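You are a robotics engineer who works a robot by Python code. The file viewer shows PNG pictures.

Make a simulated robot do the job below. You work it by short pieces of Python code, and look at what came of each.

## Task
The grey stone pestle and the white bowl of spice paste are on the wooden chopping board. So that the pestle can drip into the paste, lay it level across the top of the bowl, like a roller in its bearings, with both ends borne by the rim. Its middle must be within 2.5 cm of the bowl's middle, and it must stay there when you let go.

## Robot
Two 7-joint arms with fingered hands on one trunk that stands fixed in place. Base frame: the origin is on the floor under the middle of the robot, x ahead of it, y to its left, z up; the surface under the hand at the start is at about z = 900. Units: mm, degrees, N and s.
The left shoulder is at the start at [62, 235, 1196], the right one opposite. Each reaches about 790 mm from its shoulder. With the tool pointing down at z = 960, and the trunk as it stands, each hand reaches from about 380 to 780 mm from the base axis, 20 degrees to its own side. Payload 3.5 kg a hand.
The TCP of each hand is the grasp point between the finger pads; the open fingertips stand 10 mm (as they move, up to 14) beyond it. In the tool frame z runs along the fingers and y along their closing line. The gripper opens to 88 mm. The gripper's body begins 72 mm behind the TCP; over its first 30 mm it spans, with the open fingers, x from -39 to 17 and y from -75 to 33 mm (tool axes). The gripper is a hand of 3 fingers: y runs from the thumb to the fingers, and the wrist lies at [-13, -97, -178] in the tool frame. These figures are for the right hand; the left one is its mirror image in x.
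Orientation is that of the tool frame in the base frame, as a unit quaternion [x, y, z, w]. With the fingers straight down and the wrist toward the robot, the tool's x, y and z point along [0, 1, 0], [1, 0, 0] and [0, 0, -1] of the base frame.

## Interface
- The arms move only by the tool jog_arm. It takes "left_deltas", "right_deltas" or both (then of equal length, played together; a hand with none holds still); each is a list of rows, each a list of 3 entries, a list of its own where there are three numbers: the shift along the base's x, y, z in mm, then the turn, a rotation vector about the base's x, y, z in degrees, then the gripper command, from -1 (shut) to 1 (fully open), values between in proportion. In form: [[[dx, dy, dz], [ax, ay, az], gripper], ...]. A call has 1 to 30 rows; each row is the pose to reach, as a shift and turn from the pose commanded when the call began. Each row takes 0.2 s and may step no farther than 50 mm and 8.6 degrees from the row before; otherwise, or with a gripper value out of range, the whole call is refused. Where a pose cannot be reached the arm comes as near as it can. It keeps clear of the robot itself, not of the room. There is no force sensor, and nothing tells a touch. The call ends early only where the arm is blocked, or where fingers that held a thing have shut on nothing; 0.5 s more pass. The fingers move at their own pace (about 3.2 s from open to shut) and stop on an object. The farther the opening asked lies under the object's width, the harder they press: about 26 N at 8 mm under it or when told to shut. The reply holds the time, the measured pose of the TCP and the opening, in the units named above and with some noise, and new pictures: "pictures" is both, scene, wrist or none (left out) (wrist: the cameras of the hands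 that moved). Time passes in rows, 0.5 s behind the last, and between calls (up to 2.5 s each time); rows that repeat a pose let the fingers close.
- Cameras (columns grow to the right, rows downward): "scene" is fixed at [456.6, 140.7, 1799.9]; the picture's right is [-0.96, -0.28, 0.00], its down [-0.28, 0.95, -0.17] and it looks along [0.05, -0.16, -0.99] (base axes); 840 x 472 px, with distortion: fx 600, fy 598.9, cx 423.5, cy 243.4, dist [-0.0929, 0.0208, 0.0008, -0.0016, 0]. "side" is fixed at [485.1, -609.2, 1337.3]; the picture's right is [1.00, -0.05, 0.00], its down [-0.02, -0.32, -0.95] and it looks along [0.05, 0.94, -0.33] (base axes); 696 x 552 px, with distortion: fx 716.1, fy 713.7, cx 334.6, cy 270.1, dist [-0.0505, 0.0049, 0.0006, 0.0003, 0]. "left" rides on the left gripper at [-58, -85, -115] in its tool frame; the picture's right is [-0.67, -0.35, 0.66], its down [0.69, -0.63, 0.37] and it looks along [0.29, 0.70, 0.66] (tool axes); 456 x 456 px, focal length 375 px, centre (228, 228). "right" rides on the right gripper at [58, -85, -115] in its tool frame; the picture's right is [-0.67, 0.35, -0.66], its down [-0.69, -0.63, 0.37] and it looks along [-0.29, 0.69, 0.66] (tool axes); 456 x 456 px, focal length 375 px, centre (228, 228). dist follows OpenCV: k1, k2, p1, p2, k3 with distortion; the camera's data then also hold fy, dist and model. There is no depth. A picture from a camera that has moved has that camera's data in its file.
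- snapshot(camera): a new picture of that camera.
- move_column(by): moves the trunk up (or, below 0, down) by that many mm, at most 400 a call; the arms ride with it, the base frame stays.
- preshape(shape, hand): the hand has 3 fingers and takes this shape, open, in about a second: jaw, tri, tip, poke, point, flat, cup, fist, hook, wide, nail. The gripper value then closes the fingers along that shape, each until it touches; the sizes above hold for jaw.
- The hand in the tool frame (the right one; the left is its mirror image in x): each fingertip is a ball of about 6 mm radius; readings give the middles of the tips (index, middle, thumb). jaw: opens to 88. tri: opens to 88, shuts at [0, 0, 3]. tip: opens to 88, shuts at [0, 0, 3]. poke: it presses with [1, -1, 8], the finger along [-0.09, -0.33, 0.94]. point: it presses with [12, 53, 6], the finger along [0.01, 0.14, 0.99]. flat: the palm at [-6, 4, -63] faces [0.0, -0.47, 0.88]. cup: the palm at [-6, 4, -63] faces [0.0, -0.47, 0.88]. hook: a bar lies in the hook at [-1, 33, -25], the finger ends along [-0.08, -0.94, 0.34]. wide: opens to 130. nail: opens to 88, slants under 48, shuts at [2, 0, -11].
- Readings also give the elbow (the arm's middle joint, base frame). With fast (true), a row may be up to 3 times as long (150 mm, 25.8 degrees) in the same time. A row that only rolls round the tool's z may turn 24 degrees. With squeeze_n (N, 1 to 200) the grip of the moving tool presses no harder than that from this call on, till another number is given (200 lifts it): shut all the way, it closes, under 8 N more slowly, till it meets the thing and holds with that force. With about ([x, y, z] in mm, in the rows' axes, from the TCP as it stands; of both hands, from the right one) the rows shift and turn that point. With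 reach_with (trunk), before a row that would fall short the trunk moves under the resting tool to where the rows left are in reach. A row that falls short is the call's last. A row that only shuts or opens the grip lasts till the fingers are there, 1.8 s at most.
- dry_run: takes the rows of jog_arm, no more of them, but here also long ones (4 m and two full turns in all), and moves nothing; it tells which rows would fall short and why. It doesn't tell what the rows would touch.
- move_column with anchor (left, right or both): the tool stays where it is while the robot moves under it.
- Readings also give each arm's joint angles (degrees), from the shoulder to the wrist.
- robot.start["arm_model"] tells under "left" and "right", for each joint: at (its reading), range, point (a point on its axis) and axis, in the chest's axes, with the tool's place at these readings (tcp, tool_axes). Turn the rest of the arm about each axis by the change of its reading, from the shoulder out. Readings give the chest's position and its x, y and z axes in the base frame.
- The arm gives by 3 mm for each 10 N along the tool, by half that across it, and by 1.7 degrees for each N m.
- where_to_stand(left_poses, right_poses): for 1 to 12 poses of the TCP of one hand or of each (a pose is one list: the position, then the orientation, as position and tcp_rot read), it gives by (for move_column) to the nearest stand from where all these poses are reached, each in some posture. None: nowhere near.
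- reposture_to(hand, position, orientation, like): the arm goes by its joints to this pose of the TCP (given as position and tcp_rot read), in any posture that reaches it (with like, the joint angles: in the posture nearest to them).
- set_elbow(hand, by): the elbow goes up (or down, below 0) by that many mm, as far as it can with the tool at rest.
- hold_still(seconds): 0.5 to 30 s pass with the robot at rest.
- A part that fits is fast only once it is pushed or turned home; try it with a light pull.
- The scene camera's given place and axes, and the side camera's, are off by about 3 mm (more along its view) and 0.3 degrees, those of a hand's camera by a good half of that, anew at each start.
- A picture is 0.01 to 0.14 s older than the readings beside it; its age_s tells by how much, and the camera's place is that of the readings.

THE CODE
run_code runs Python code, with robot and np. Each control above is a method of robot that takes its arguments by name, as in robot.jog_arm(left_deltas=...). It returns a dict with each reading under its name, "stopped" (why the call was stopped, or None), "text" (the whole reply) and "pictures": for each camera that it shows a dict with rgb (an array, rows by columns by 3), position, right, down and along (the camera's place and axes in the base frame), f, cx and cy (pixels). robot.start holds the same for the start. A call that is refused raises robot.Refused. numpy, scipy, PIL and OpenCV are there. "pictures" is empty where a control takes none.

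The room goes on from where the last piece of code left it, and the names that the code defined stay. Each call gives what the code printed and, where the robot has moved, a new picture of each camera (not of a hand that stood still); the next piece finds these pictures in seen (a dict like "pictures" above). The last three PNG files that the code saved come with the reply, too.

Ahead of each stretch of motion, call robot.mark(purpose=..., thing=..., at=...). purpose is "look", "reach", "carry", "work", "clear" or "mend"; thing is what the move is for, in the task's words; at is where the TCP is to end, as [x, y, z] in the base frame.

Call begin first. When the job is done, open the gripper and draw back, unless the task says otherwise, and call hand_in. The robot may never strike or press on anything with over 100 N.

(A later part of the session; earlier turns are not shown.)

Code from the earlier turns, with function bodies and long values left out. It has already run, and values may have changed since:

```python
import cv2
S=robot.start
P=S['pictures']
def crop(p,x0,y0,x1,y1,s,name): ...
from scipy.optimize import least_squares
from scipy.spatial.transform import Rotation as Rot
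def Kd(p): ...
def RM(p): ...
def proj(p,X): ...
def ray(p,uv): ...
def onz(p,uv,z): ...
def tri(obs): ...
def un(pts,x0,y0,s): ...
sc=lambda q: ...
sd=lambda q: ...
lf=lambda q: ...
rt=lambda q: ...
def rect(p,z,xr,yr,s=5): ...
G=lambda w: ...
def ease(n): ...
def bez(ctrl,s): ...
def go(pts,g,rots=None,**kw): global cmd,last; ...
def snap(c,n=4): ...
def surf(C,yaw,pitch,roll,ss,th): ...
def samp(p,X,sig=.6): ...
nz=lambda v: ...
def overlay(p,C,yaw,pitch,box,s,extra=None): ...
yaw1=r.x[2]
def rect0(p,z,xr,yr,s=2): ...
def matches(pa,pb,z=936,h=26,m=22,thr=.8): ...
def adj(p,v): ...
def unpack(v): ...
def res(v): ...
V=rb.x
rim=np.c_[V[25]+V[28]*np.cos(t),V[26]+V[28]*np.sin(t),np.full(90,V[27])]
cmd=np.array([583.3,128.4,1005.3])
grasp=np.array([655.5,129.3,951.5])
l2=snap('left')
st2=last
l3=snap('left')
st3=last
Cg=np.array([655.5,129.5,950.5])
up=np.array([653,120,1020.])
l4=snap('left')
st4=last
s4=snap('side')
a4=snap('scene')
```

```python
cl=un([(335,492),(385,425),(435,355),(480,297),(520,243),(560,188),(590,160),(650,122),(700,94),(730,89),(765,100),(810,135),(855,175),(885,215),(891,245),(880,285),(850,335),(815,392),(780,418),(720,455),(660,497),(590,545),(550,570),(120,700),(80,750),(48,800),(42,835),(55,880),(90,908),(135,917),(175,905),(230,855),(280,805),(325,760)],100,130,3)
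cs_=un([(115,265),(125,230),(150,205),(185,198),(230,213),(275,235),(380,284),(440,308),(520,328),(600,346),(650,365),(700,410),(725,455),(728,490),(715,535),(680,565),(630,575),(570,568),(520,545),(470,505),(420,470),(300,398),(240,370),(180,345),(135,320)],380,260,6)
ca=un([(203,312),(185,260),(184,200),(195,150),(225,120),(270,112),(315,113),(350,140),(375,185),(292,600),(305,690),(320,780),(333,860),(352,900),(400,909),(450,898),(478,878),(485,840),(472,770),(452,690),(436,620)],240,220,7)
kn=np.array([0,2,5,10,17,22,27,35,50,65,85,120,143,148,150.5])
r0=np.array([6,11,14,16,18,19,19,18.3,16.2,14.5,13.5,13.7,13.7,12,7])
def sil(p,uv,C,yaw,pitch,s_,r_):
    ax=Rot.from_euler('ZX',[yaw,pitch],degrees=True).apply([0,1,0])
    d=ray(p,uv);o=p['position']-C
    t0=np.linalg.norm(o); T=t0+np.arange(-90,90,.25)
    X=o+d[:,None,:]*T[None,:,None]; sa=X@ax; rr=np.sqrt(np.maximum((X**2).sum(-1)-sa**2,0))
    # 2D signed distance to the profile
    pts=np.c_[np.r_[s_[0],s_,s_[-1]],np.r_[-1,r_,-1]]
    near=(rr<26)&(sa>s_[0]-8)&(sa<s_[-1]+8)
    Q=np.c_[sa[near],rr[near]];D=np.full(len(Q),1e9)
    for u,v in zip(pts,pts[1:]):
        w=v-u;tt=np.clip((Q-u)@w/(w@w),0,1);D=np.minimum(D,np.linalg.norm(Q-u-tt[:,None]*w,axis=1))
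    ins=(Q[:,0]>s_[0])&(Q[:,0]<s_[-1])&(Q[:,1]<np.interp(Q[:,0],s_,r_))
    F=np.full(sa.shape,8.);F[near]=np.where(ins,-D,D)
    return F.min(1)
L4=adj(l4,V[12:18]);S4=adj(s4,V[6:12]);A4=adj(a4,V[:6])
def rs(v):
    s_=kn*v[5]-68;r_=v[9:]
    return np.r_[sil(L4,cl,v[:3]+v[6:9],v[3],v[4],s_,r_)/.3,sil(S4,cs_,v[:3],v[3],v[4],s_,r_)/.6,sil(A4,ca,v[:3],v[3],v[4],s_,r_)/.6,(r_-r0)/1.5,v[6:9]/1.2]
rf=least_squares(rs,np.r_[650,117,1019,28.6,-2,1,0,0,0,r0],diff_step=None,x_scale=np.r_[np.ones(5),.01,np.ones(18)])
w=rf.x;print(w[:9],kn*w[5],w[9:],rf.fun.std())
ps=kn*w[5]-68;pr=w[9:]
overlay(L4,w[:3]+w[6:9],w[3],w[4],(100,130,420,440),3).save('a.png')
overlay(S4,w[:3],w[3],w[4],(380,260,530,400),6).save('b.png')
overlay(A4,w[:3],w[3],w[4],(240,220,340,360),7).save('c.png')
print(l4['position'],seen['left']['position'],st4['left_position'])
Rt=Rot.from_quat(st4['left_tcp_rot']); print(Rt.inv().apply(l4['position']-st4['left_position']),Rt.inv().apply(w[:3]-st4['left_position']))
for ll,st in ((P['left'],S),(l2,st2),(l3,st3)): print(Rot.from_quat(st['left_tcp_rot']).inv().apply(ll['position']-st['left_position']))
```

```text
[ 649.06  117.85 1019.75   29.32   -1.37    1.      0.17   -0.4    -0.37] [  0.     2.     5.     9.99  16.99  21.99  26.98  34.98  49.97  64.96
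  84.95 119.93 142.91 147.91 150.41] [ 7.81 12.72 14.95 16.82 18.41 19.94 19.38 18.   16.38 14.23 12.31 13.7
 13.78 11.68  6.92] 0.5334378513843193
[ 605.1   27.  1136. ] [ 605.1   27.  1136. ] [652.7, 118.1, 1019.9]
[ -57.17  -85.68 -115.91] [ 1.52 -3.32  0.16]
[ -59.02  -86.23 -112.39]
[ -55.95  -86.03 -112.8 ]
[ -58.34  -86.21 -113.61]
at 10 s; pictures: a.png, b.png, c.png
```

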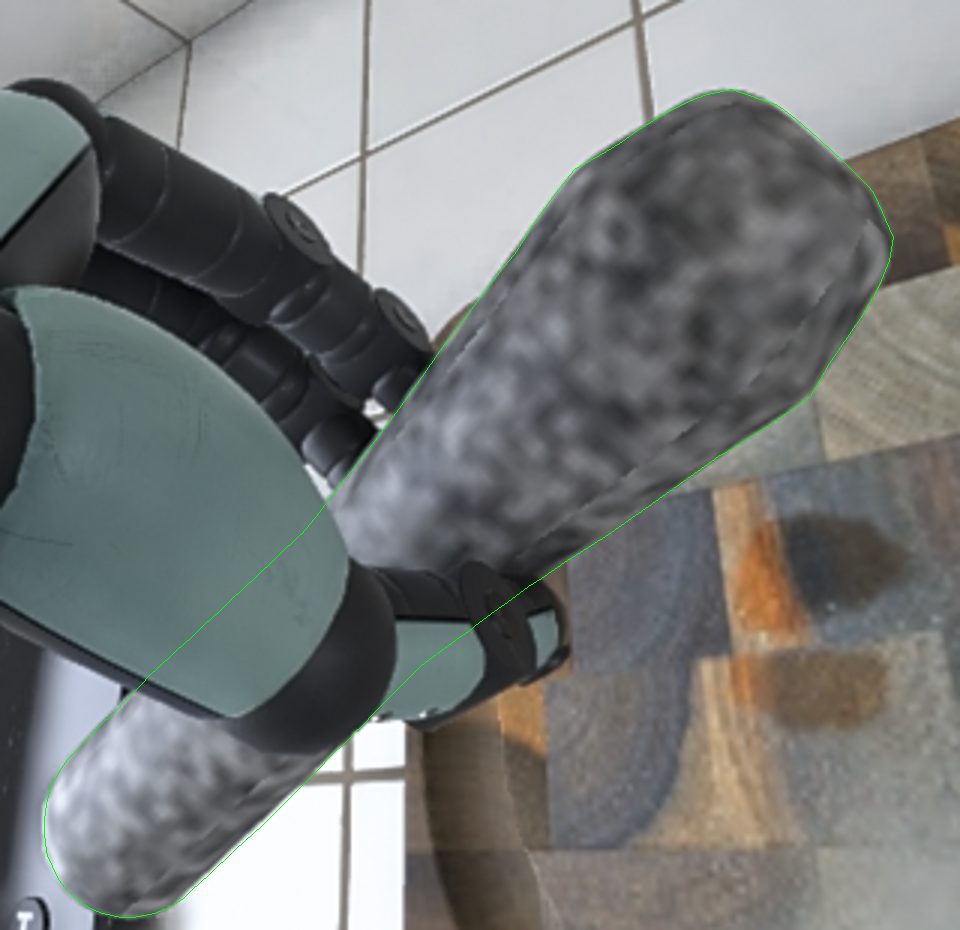

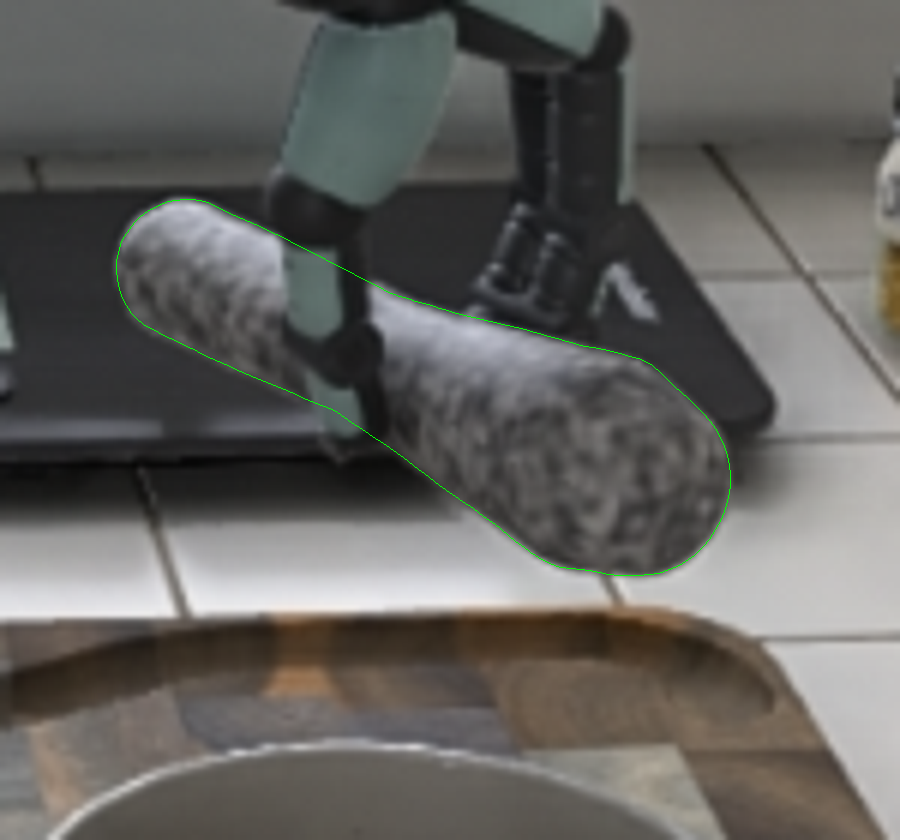

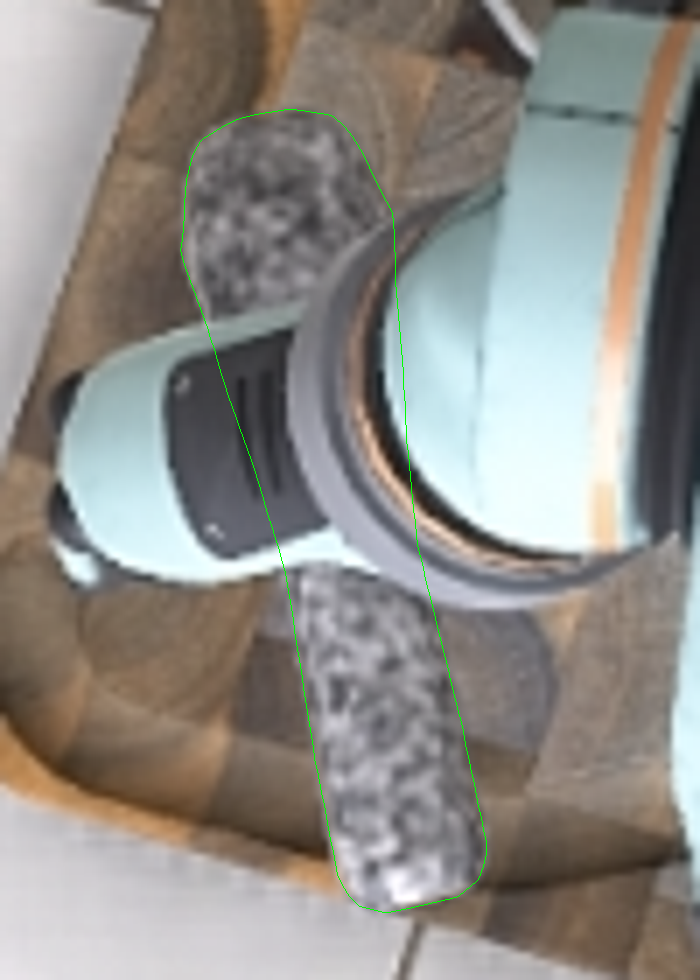

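```python
Rrel=Rot.from_euler('x',-1.4,degrees=True)*Rot.from_euler('z',-28.6,degrees=True)
rv=Rrel.as_rotvec(degrees=True)
hov=np.array([620.2,-33.3,1017.])
e=ease(12)
pts=[bez([cmd,[648,95,1040],[620.2,-33.3,1048],hov],q) for q in e]; rots=[rv*q for q in e]
dr=robot.dry_run(left_deltas=[[list(map(float,p-cmd)),list(map(float,r_)),-1] for p,r_ in zip(pts,rots)])['text'];print(dr)
if 'every row is in reach' in dr:
    robot.mark(purpose='carry',thing='grey stone pestle',at=[620,-33,1006.5])
    go(pts,-1,rots)
    l5=snap('left');s5=snap('side');a5=snap('scene');st5=last
    C5=np.array(st5['left_position'])+Rot.from_quat(st5['left_tcp_rot']).apply([1,-3.3,.2]);print(C5)
    overlay(adj(l5,V[12:18]),C5,.7,-2.8,(100,130,456,456),3,rim).save('a.png')
    overlay(adj(s5,V[6:12]),C5,.7,-2.8,(370,330,530,480),6,rim).save('b.png')
    overlay(adj(a5,V[:6]),C5,.7,-2.8,(285,130,405,270),7,rim).save('c.png')
```

```text
every row is in reach
left fingertips at the last pose, as now bent (base frame): [[635.0, -39.0, 1014.0], [634.0, -24.0, 1013.0], [600.0, -34.0, 1015.0]]
None
t: 13.5
left_position: [620.2, -35.4, 1017.3]
left_tcp_rot: [0.707, 0.707, -0.011, 0.007]
left_gripper_width: 18.3
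left_shape: jaw
left_fingertips: [[-4.7, 15.0, 3.2], [9.2, 14.8, 2.3], [-0.3, -20.4, 3.5]]
left_joint angles: [86.9, 19.2, -58.8, 67.1, 74.0, -96.2, 92.1]
left_elbow: [360.5, 225.3, 1158.0]
right_position: [385.5, -128.6, 1199.1]
right_tcp_rot: [0.706, 0.708, -0.001, -0.001]
right_gripper_width: 87.4
right_shape: jaw
right_fingertips: [[5.1, 48.9, 2.0], [-10.0, 50.1, 2.6], [0.8, -50.3, 1.2]]
right_joint angles: [114.0, 71.2, -64.4, 130.8, 127.2, -112.8, 123.0]
right_elbow: [251.0, -424.2, 1342.0]
left joints allow a turn about the tool's z of: [80.0, -50.0]
trunk travel left (down, up): [-259.0, 196.0]
chest position: [5.1, -1.2, 1183.0]
chest axes: [[0.9944, 0.0001, -0.1061], [0.0, 1.0, 0.0008], [0.1061, -0.0008, 0.9944]]
taken
taken
taken
[ 616.9   -34.41 1017.09]
at 13 s; pictures: scene, left, side, a.png, b.png, c.png
```

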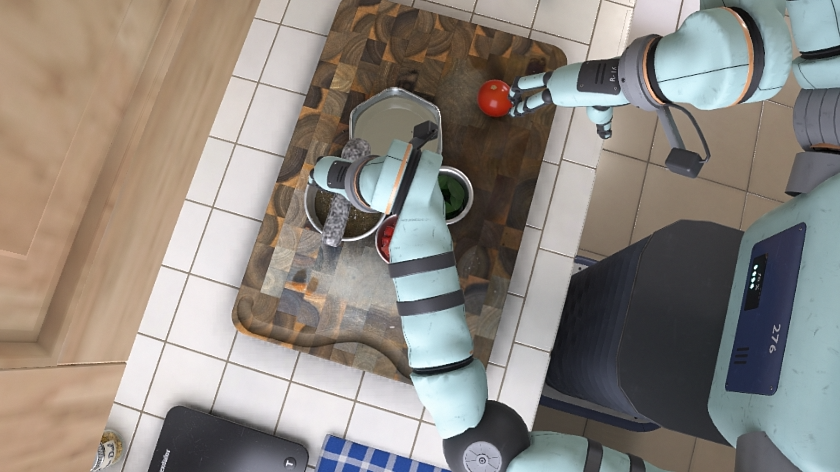

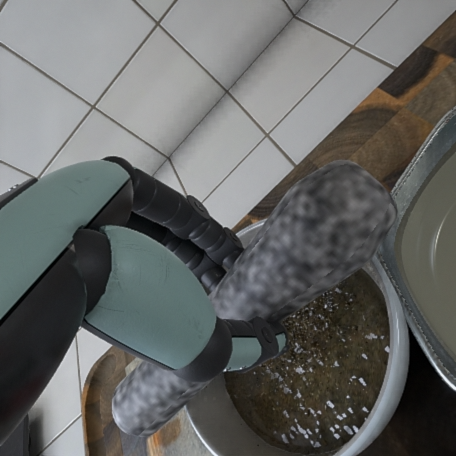

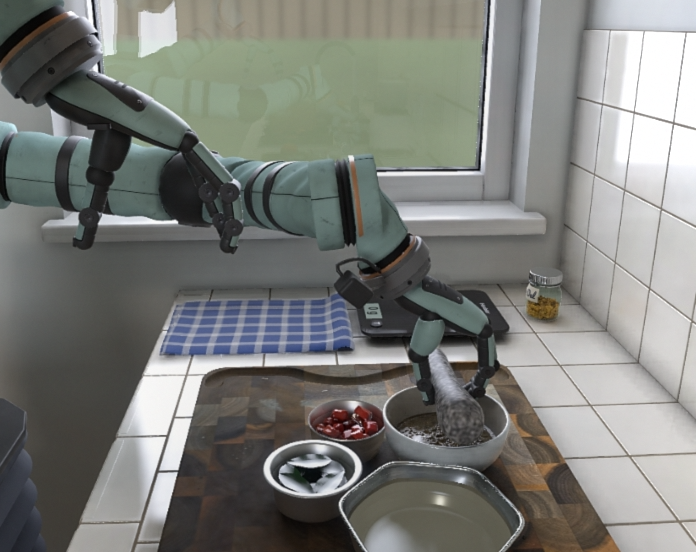

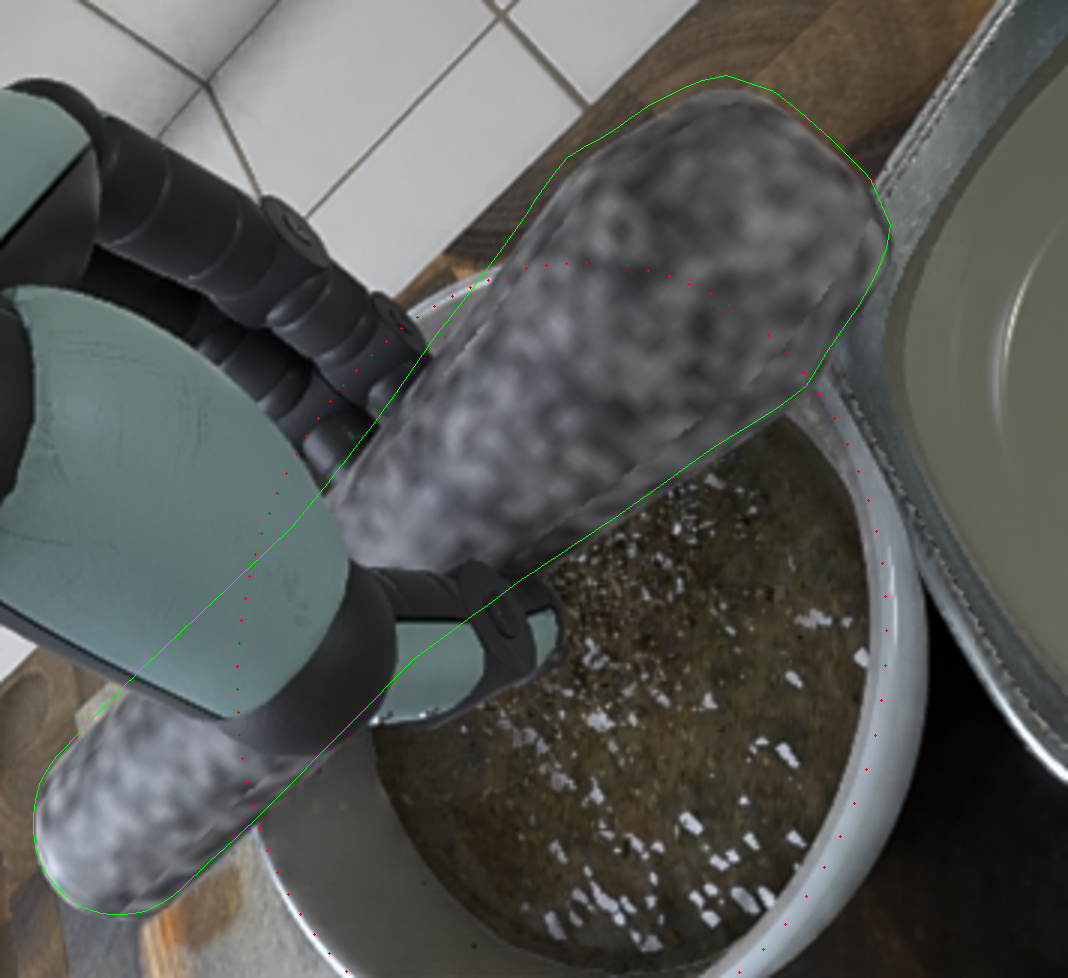

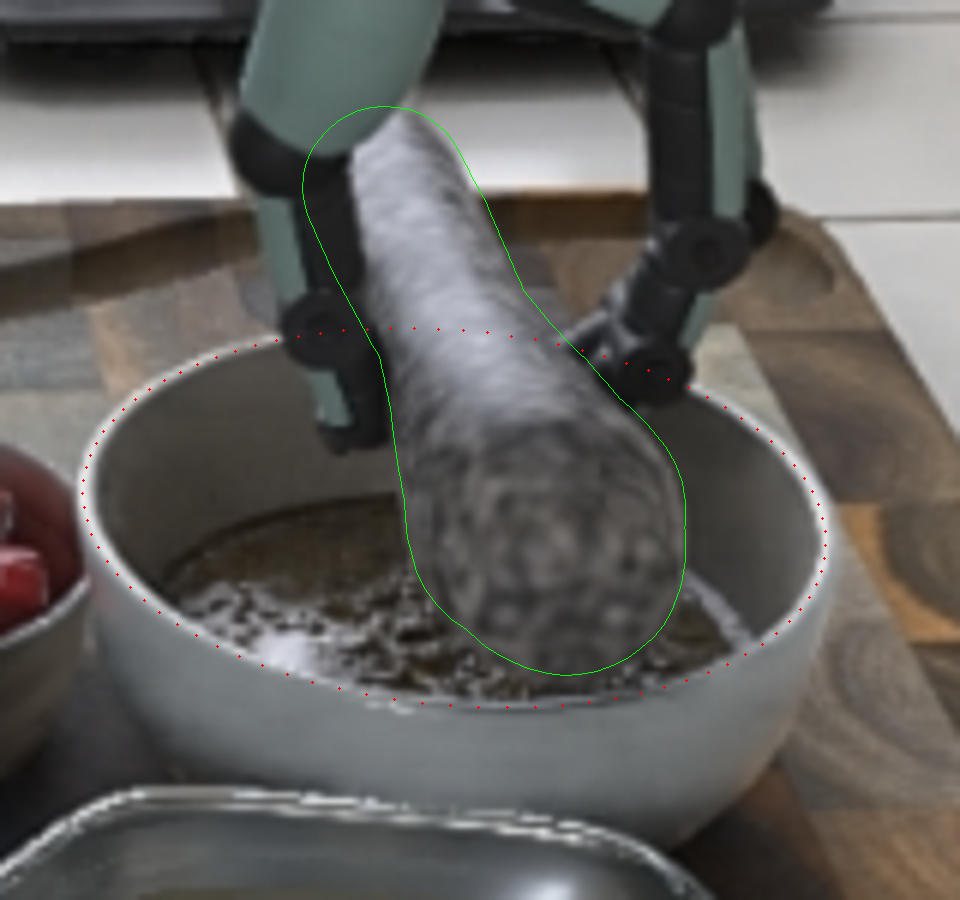

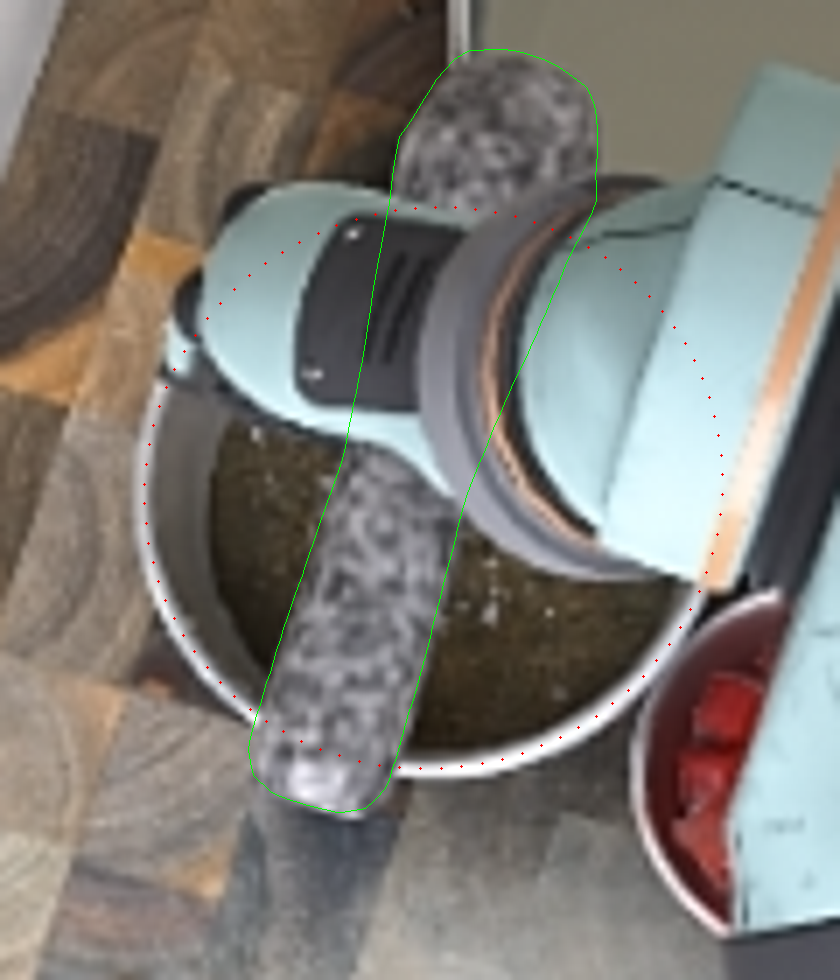

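```python
tgt=np.array([620.2,-32.9,1006.0])
robot.mark(purpose='carry',thing='grey stone pestle',at=tgt.tolist())
go([bez([cmd,tgt],q) for q in ease(5)],-1)
l6=snap('left');s6=snap('side');a6=snap('scene');st6=last
C6=np.array([616.4,-32.9,1006.3])
overlay(adj(l6,V[12:18]),C6,.7,-2.8,(100,130,456,456),3,rim).save('a.png')
overlay(adj(s6,V[6:12]),C6,.7,-2.8,(370,330,530,480),6,rim).save('b.png')
overlay(adj(a6,V[:6]),C6,.7,-2.8,(285,130,405,270),7,rim).save('c.png')
def flow(p,q,pts,win=21):
    g=lambda z:cv2.cvtColor(z['rgb'],cv2.COLOR_RGB2GRAY).astype(np.float32)
    n=lambda z:np.clip(128+300*(np.log(cv2.GaussianBlur(g(z),(0,0),.7)+5)-np.log(cv2.GaussianBlur(g(z),(0,0),5)+5)),0,255).astype(np.uint8)
    pts=np.array(pts,np.float32); o,_,_=cv2.calcOpticalFlowPyrLK(n(p),n(q),pts,None,winSize=(win,win),maxLevel=2)
    return o-pts
HP=[(335,205),(290,255),(245,295),(145,400)]
print(flow(l4,l5,HP),flow(l5,l6,HP)); print(flow(s5,s6,[(461,418),(428,340),(420,285)],15))
```

```text
None
t: 14.9
left_position: [619.8, -33.3, 1008.8]
left_tcp_rot: [0.707, 0.707, -0.01, 0.008]
left_gripper_width: 18.4
left_shape: jaw
left_fingertips: [[-4.7, 15.0, 3.2], [9.2, 14.8, 2.3], [-0.3, -20.4, 3.5]]
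left_joint angles: [86.1, 18.9, -59.2, 66.8, 72.9, -95.1, 91.7]
left_elbow: [360.4, 222.4, 1153.7]
right_position: [385.2, -128.5, 1199.2]
right_tcp_rot: [0.706, 0.708, -0.001, -0.001]
right_gripper_width: 87.4
right_shape: jaw
right_fingertips: [[5.1, 48.9, 2.0], [-10.0, 50.1, 2.6], [0.8, -50.3, 1.2]]
right_joint angles: [113.9, 71.2, -64.4, 130.8, 127.2, -112.8, 123.0]
right_elbow: [251.0, -424.2, 1342.0]
left joints allow a turn about the tool's z of: [80.0, -50.0]
trunk travel left (down, up): [-259.0, 196.0]
chest position: [4.5, -1.1, 1183.1]
chest axes: [[0.9944, 0.0001, -0.1055], [0.0, 1.0, 0.0007], [0.1055, -0.0007, 0.9944]]
taken
taken
taken
[[ 0.82 -0.59]
 [ 0.66 -0.64]
 [ 0.29 -0.61]
 [-1.17  0.21]] [[-1.37 -0.34]
 [-1.16  0.04]
 [-0.92  0.26]
 [-0.09  0.43]]
[[-0.38  7.23]
 [ 1.85  3.15]
 [ 0.03  8.66]]
at 15 s; pictures: scene, left, side, a.png, b.png, c.png
```

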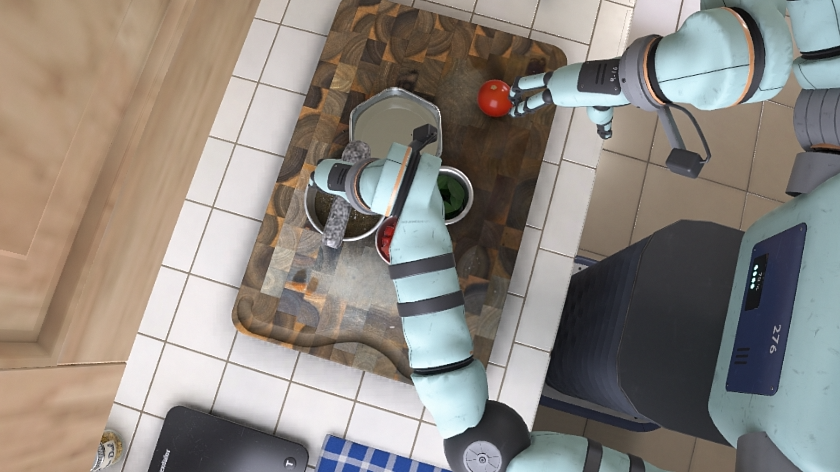

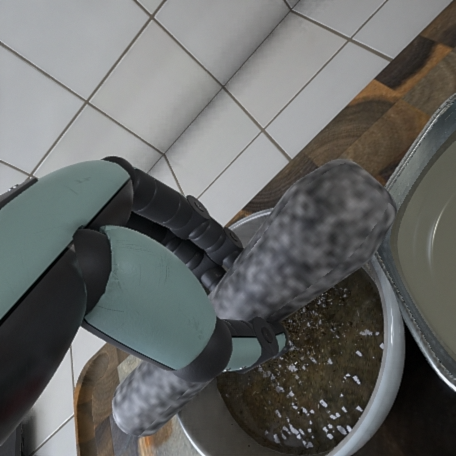

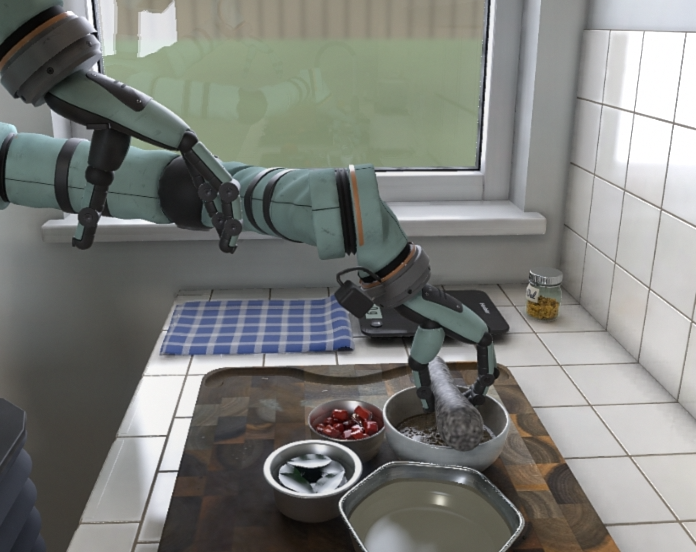

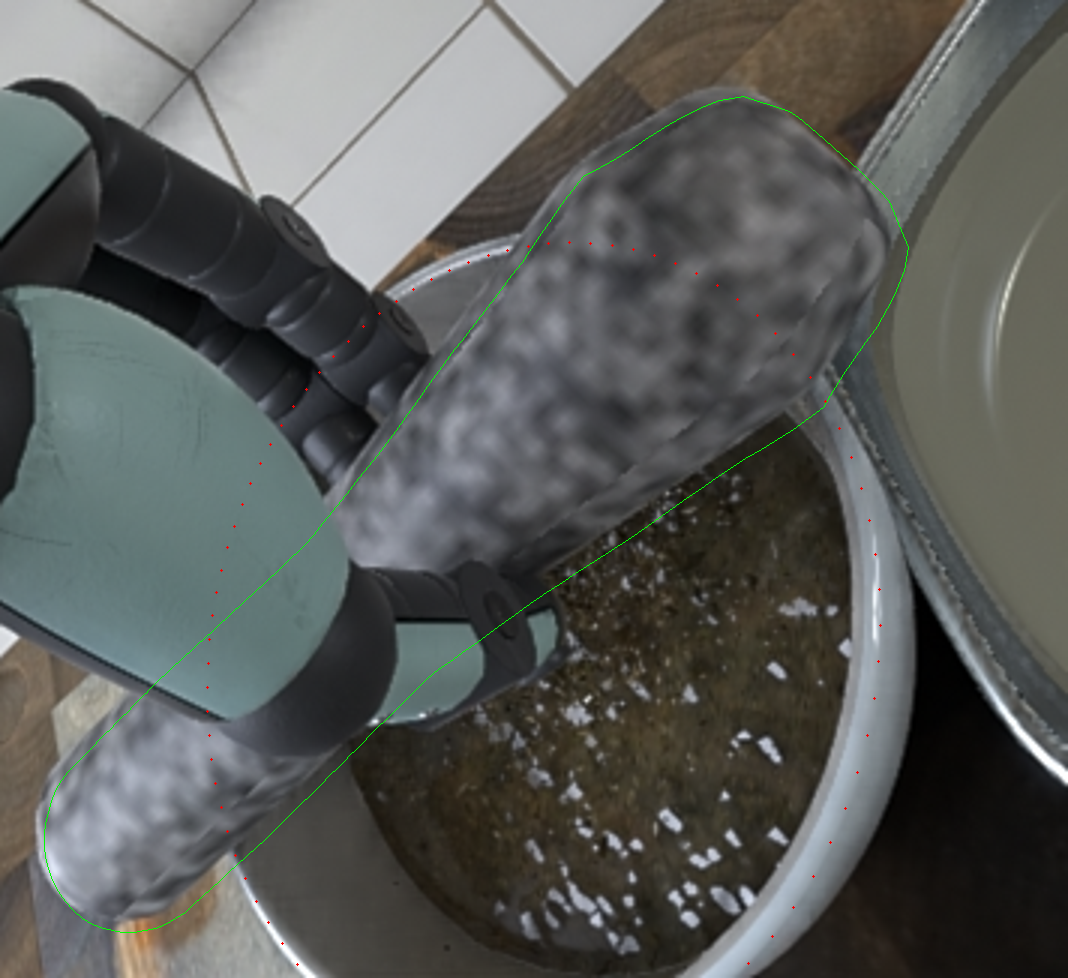

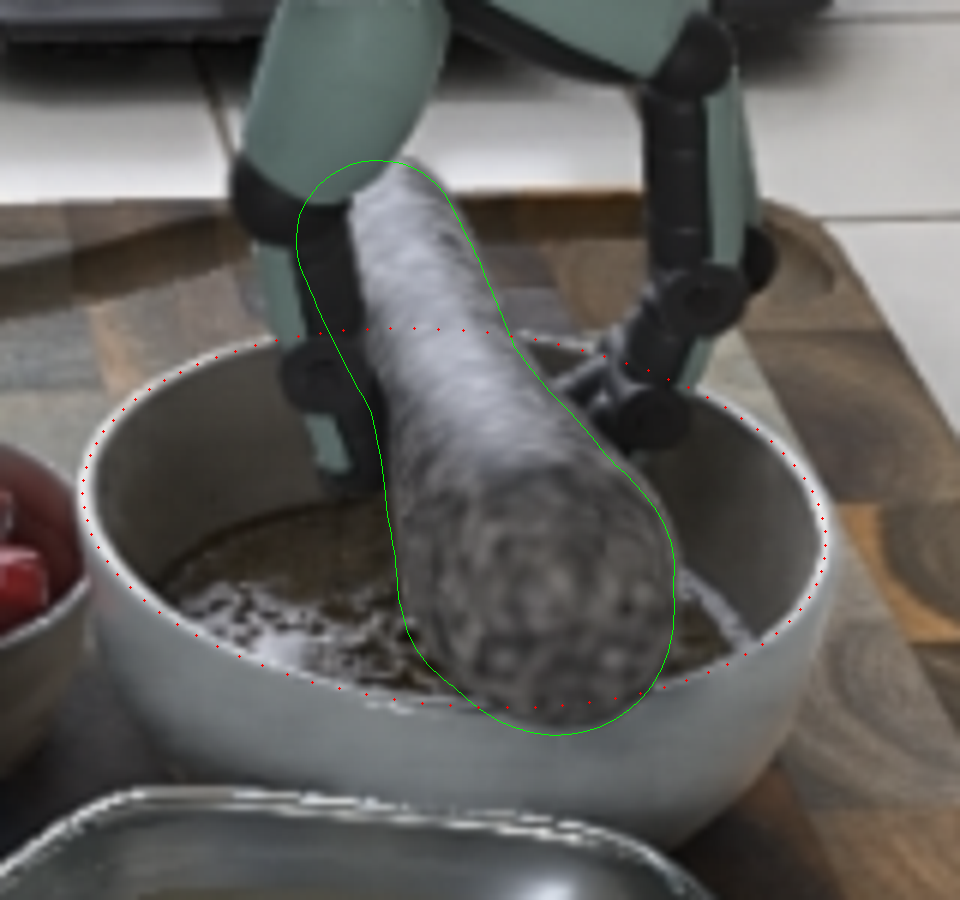

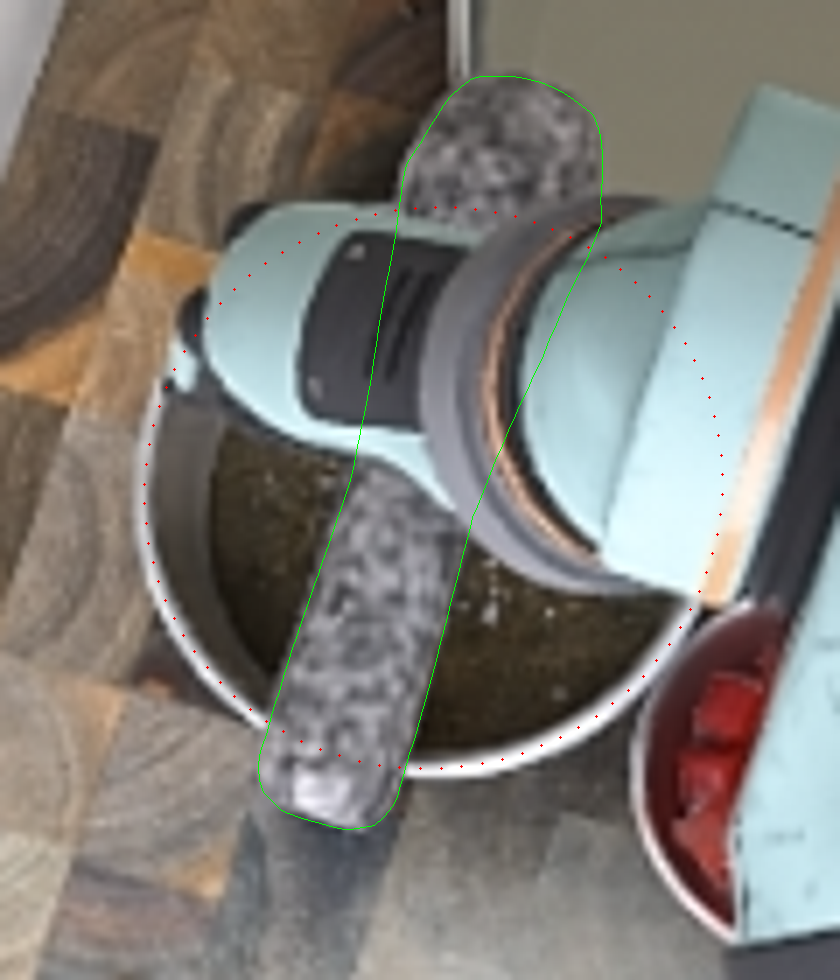

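```python
tgt=cmd+[0,0,1.3]
robot.mark(purpose='clear',thing='grey stone pestle',at=tgt.tolist())
ws=[20,23.2,26.4,29.6,32.8,36,40,44]
go([tgt]*(2+len(ws)),[-1,-1]+[G(x) for x in ws],squeeze_n=5)
l7=snap('left');s7=snap('side');a7=snap('scene');st7=last
overlay(adj(l7,V[12:18]),C6+[0,0,1.5],.7,-2.8,(100,130,456,456),3,rim).save('a.png')
overlay(adj(s7,V[6:12]),C6+[0,0,1.5],.7,-2.8,(370,330,530,480),6,rim).save('b.png')
overlay(adj(a7,V[:6]),C6+[0,0,1.5],.7,-2.8,(285,130,405,270),7,rim).save('c.png')
print(flow(s6,s7,[(461,426)],15),flow(a6,a7,[(356,151),(335,226)],11))
```

```text
None
t: 17.4
left_position: [620.1, -34.0, 1008.6]
left_tcp_rot: [0.707, 0.707, -0.011, 0.007]
left_gripper_width: 42.3
left_shape: jaw
left_fingertips: [[-4.9, 27.7, 4.1], [9.4, 28.0, 2.9], [0.3, -28.4, 3.0]]
left_joint angles: [86.0, 19.1, -59.1, 67.0, 73.0, -95.2, 91.8]
left_elbow: [360.4, 222.4, 1153.7]
right_position: [385.2, -128.6, 1199.2]
right_tcp_rot: [0.706, 0.708, -0.001, -0.001]
right_gripper_width: 87.4
right_shape: jaw
right_fingertips: [[5.1, 48.9, 2.0], [-10.0, 50.1, 2.6], [0.8, -50.3, 1.2]]
right_joint angles: [113.9, 71.2, -64.4, 130.8, 127.2, -112.8, 123.0]
right_elbow: [251.0, -424.2, 1342.0]
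left joints allow a turn about the tool's z of: [80.0, -50.0]
trunk travel left (down, up): [-259.0, 196.0]
chest position: [4.6, -1.2, 1183.0]
chest axes: [[0.9944, 0.0001, -0.1056], [0.0, 1.0, 0.0008], [0.1056, -0.0008, 0.9944]]
taken
taken
taken
[[-4.83  1.11]] [[3.75 1.34]
 [2.74 0.84]]
at 17 s; pictures: scene, left, side, a.png, b.png, c.png
```

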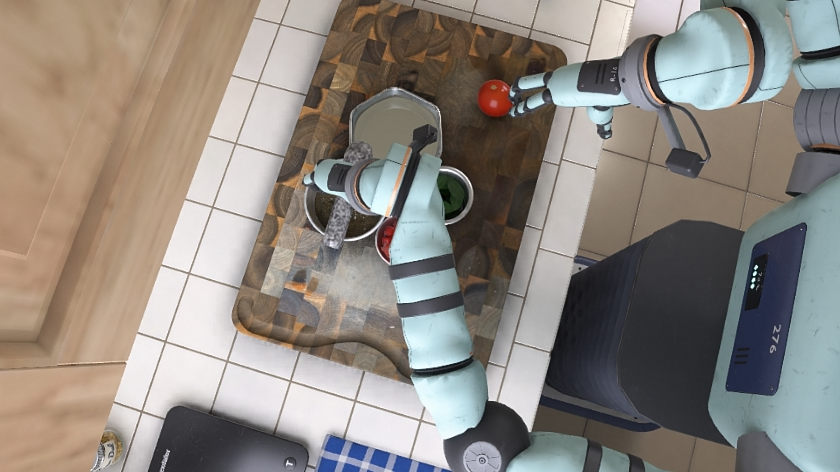

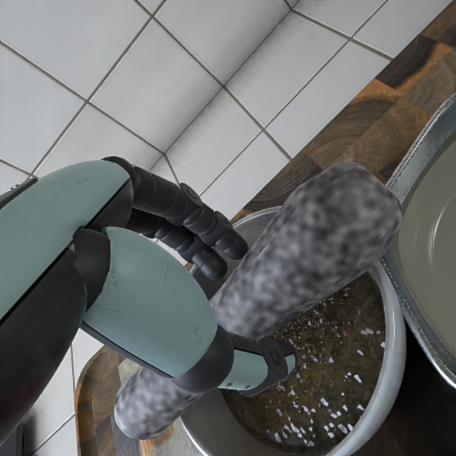

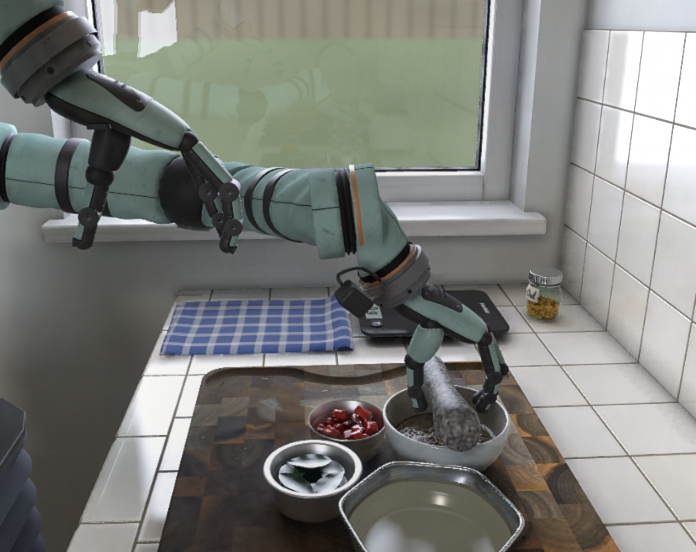

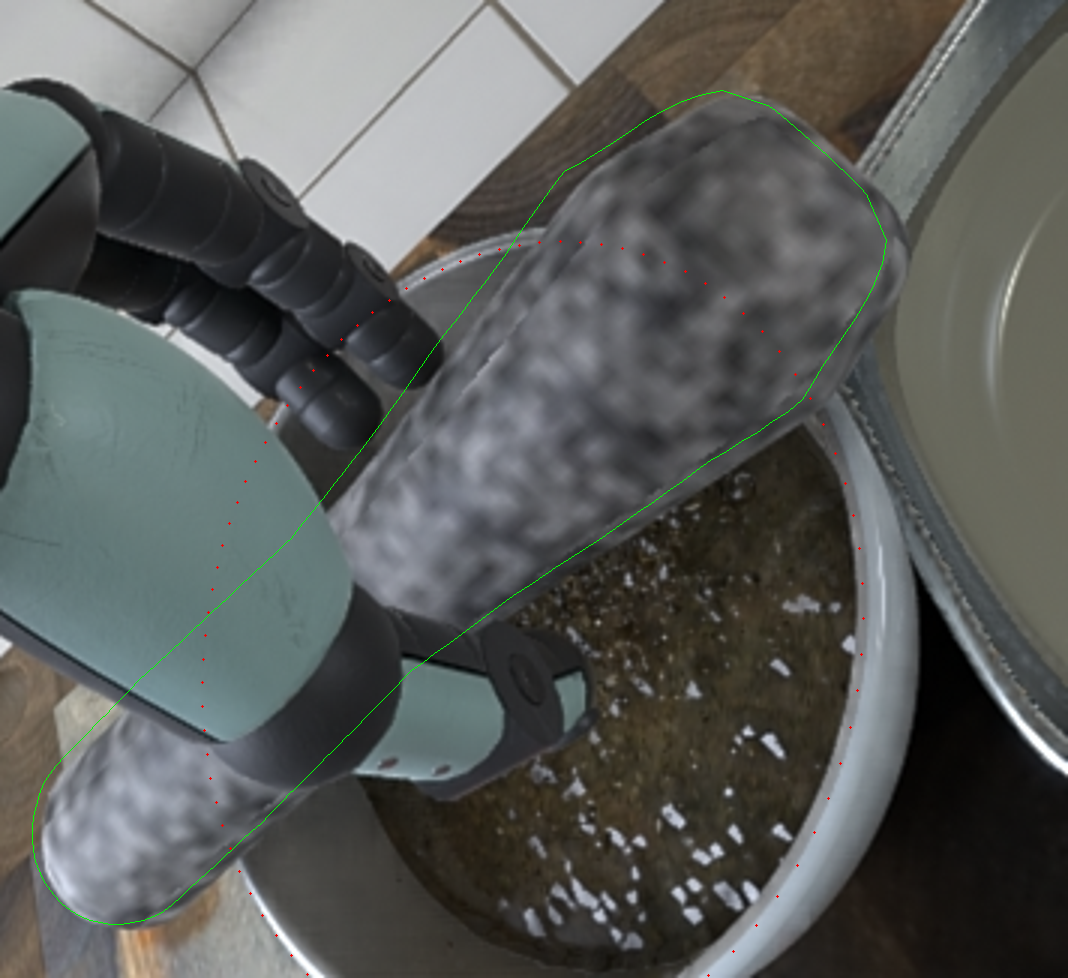

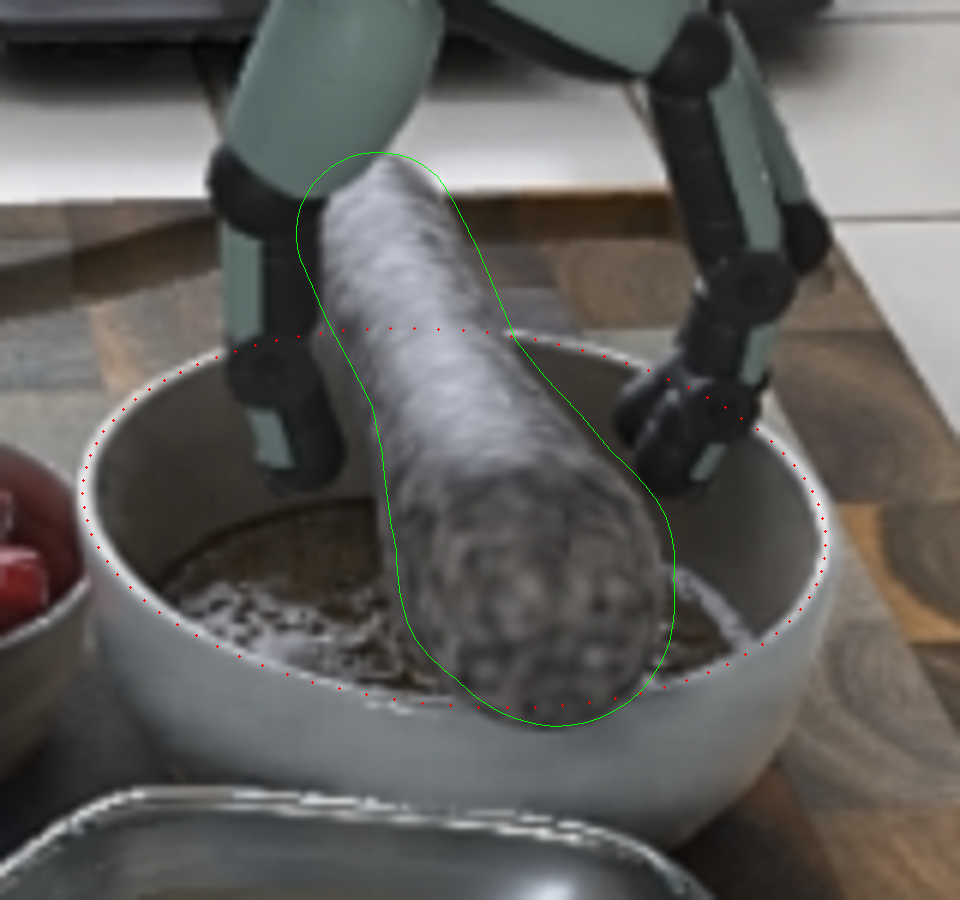

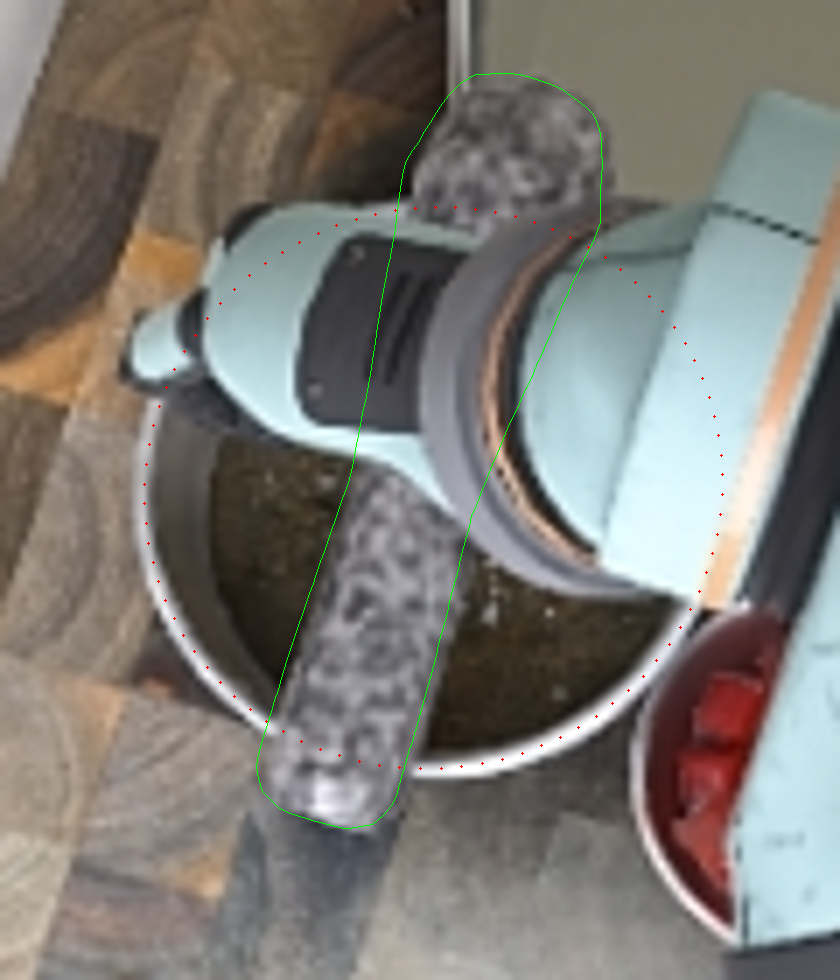

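```python
end=np.array([540,90,1150.])
robot.mark(purpose='clear',thing='grey stone pestle',at=end.tolist())
tgt=cmd+[-2,0,3]
go([bez([cmd,tgt],q) for q in ease(4)],G(64),squeeze_n=200)
s8=snap('side');a8=snap('scene')
f1,f2=flow(s7,s8,[(458,426)],15),flow(a7,a8,[(358,152),(337,227)],11);print(f1,f2)
crop(s8,370,330,530,480,6,'a.png')
if max(abs(f1).max(),abs(f2).max())<0.8:
    pts=[bez([cmd,cmd+[0,0,70],cmd+[-10,15,125],end],q) for q in ease(10)]
    go(pts,1)
    s9=snap('side');a9=snap('scene')
    print(flow(s8,s9,[(458,426)],15),flow(a8,a9,[(358,150),(337,227)],11))
    crop(s9,370,330,530,480,6,'b.png');crop(a9,285,130,405,270,7,'c.png')
```

```text
None
t: 18.8
left_position: [617.0, -34.2, 1011.9]
left_tcp_rot: [0.707, 0.707, -0.01, 0.008]
left_gripper_width: 63.4
left_shape: jaw
left_fingertips: [[-4.8, 36.8, 4.3], [9.2, 37.6, 2.6], [0.2, -37.1, 2.9]]
left_joint angles: [86.2, 19.2, -59.0, 67.7, 73.4, -96.0, 92.4]
left_elbow: [359.5, 225.5, 1154.3]
right_position: [385.2, -128.6, 1199.2]
right_tcp_rot: [0.706, 0.708, -0.001, -0.001]
right_gripper_width: 87.4
right_shape: jaw
right_fingertips: [[5.1, 48.9, 2.0], [-10.0, 50.1, 2.6], [0.8, -50.3, 1.2]]
right_joint angles: [114.0, 71.2, -64.4, 130.8, 127.2, -112.8, 123.0]
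right_elbow: [251.0, -424.2, 1342.0]
left joints allow a turn about the tool's z of: [80.0, -50.0]
trunk travel left (down, up): [-259.0, 196.0]
chest position: [4.5, -1.2, 1183.0]
chest axes: [[0.9944, 0.0001, -0.1056], [0.0, 1.0, 0.0008], [0.1056, -0.0008, 0.9944]]
taken
taken
[[0.01 0.03]] [[0.04 0.02]
 [0.01 0.  ]]
None
t: 21.8
left_position: [539.5, 89.1, 1152.7]
left_tcp_rot: [0.707, 0.707, -0.011, 0.007]
left_gripper_width: 83.1
left_shape: jaw
left_fingertips: [[-5.2, 49.5, 1.8], [9.7, 49.2, 3.9], [-0.5, -50.0, 0.9]]
left_joint angles: [91.2, 47.9, -51.5, 100.4, 103.1, -117.5, 105.8]
left_elbow: [337.3, 355.8, 1229.7]
right_position: [385.1, -127.0, 1199.3]
right_tcp_rot: [0.706, 0.708, -0.001, -0.001]
right_gripper_width: 87.4
right_shape: jaw
right_fingertips: [[5.1, 48.9, 2.0], [-10.0, 50.1, 2.6], [0.8, -50.3, 1.2]]
right_joint angles: [113.9, 71.2, -64.4, 130.7, 127.1, -112.8, 122.9]
right_elbow: [254.0, -422.5, 1341.8]
left joints allow a turn about the tool's z of: [120.0, -80.0]
trunk travel left (down, up): [-259.0, 196.0]
chest position: [4.2, -0.3, 1183.1]
chest axes: [[0.9945, 0.0001, -0.1052], [-0.0001, 1.0, 0.0001], [0.1052, -0.0001, 0.9945]]
taken
taken
[[0.07 0.18]] [[-0.07 -0.02]
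 [ 0.   -0.01]]
at 22 s; pictures: scene, left, side, a.png, b.png, c.png
```

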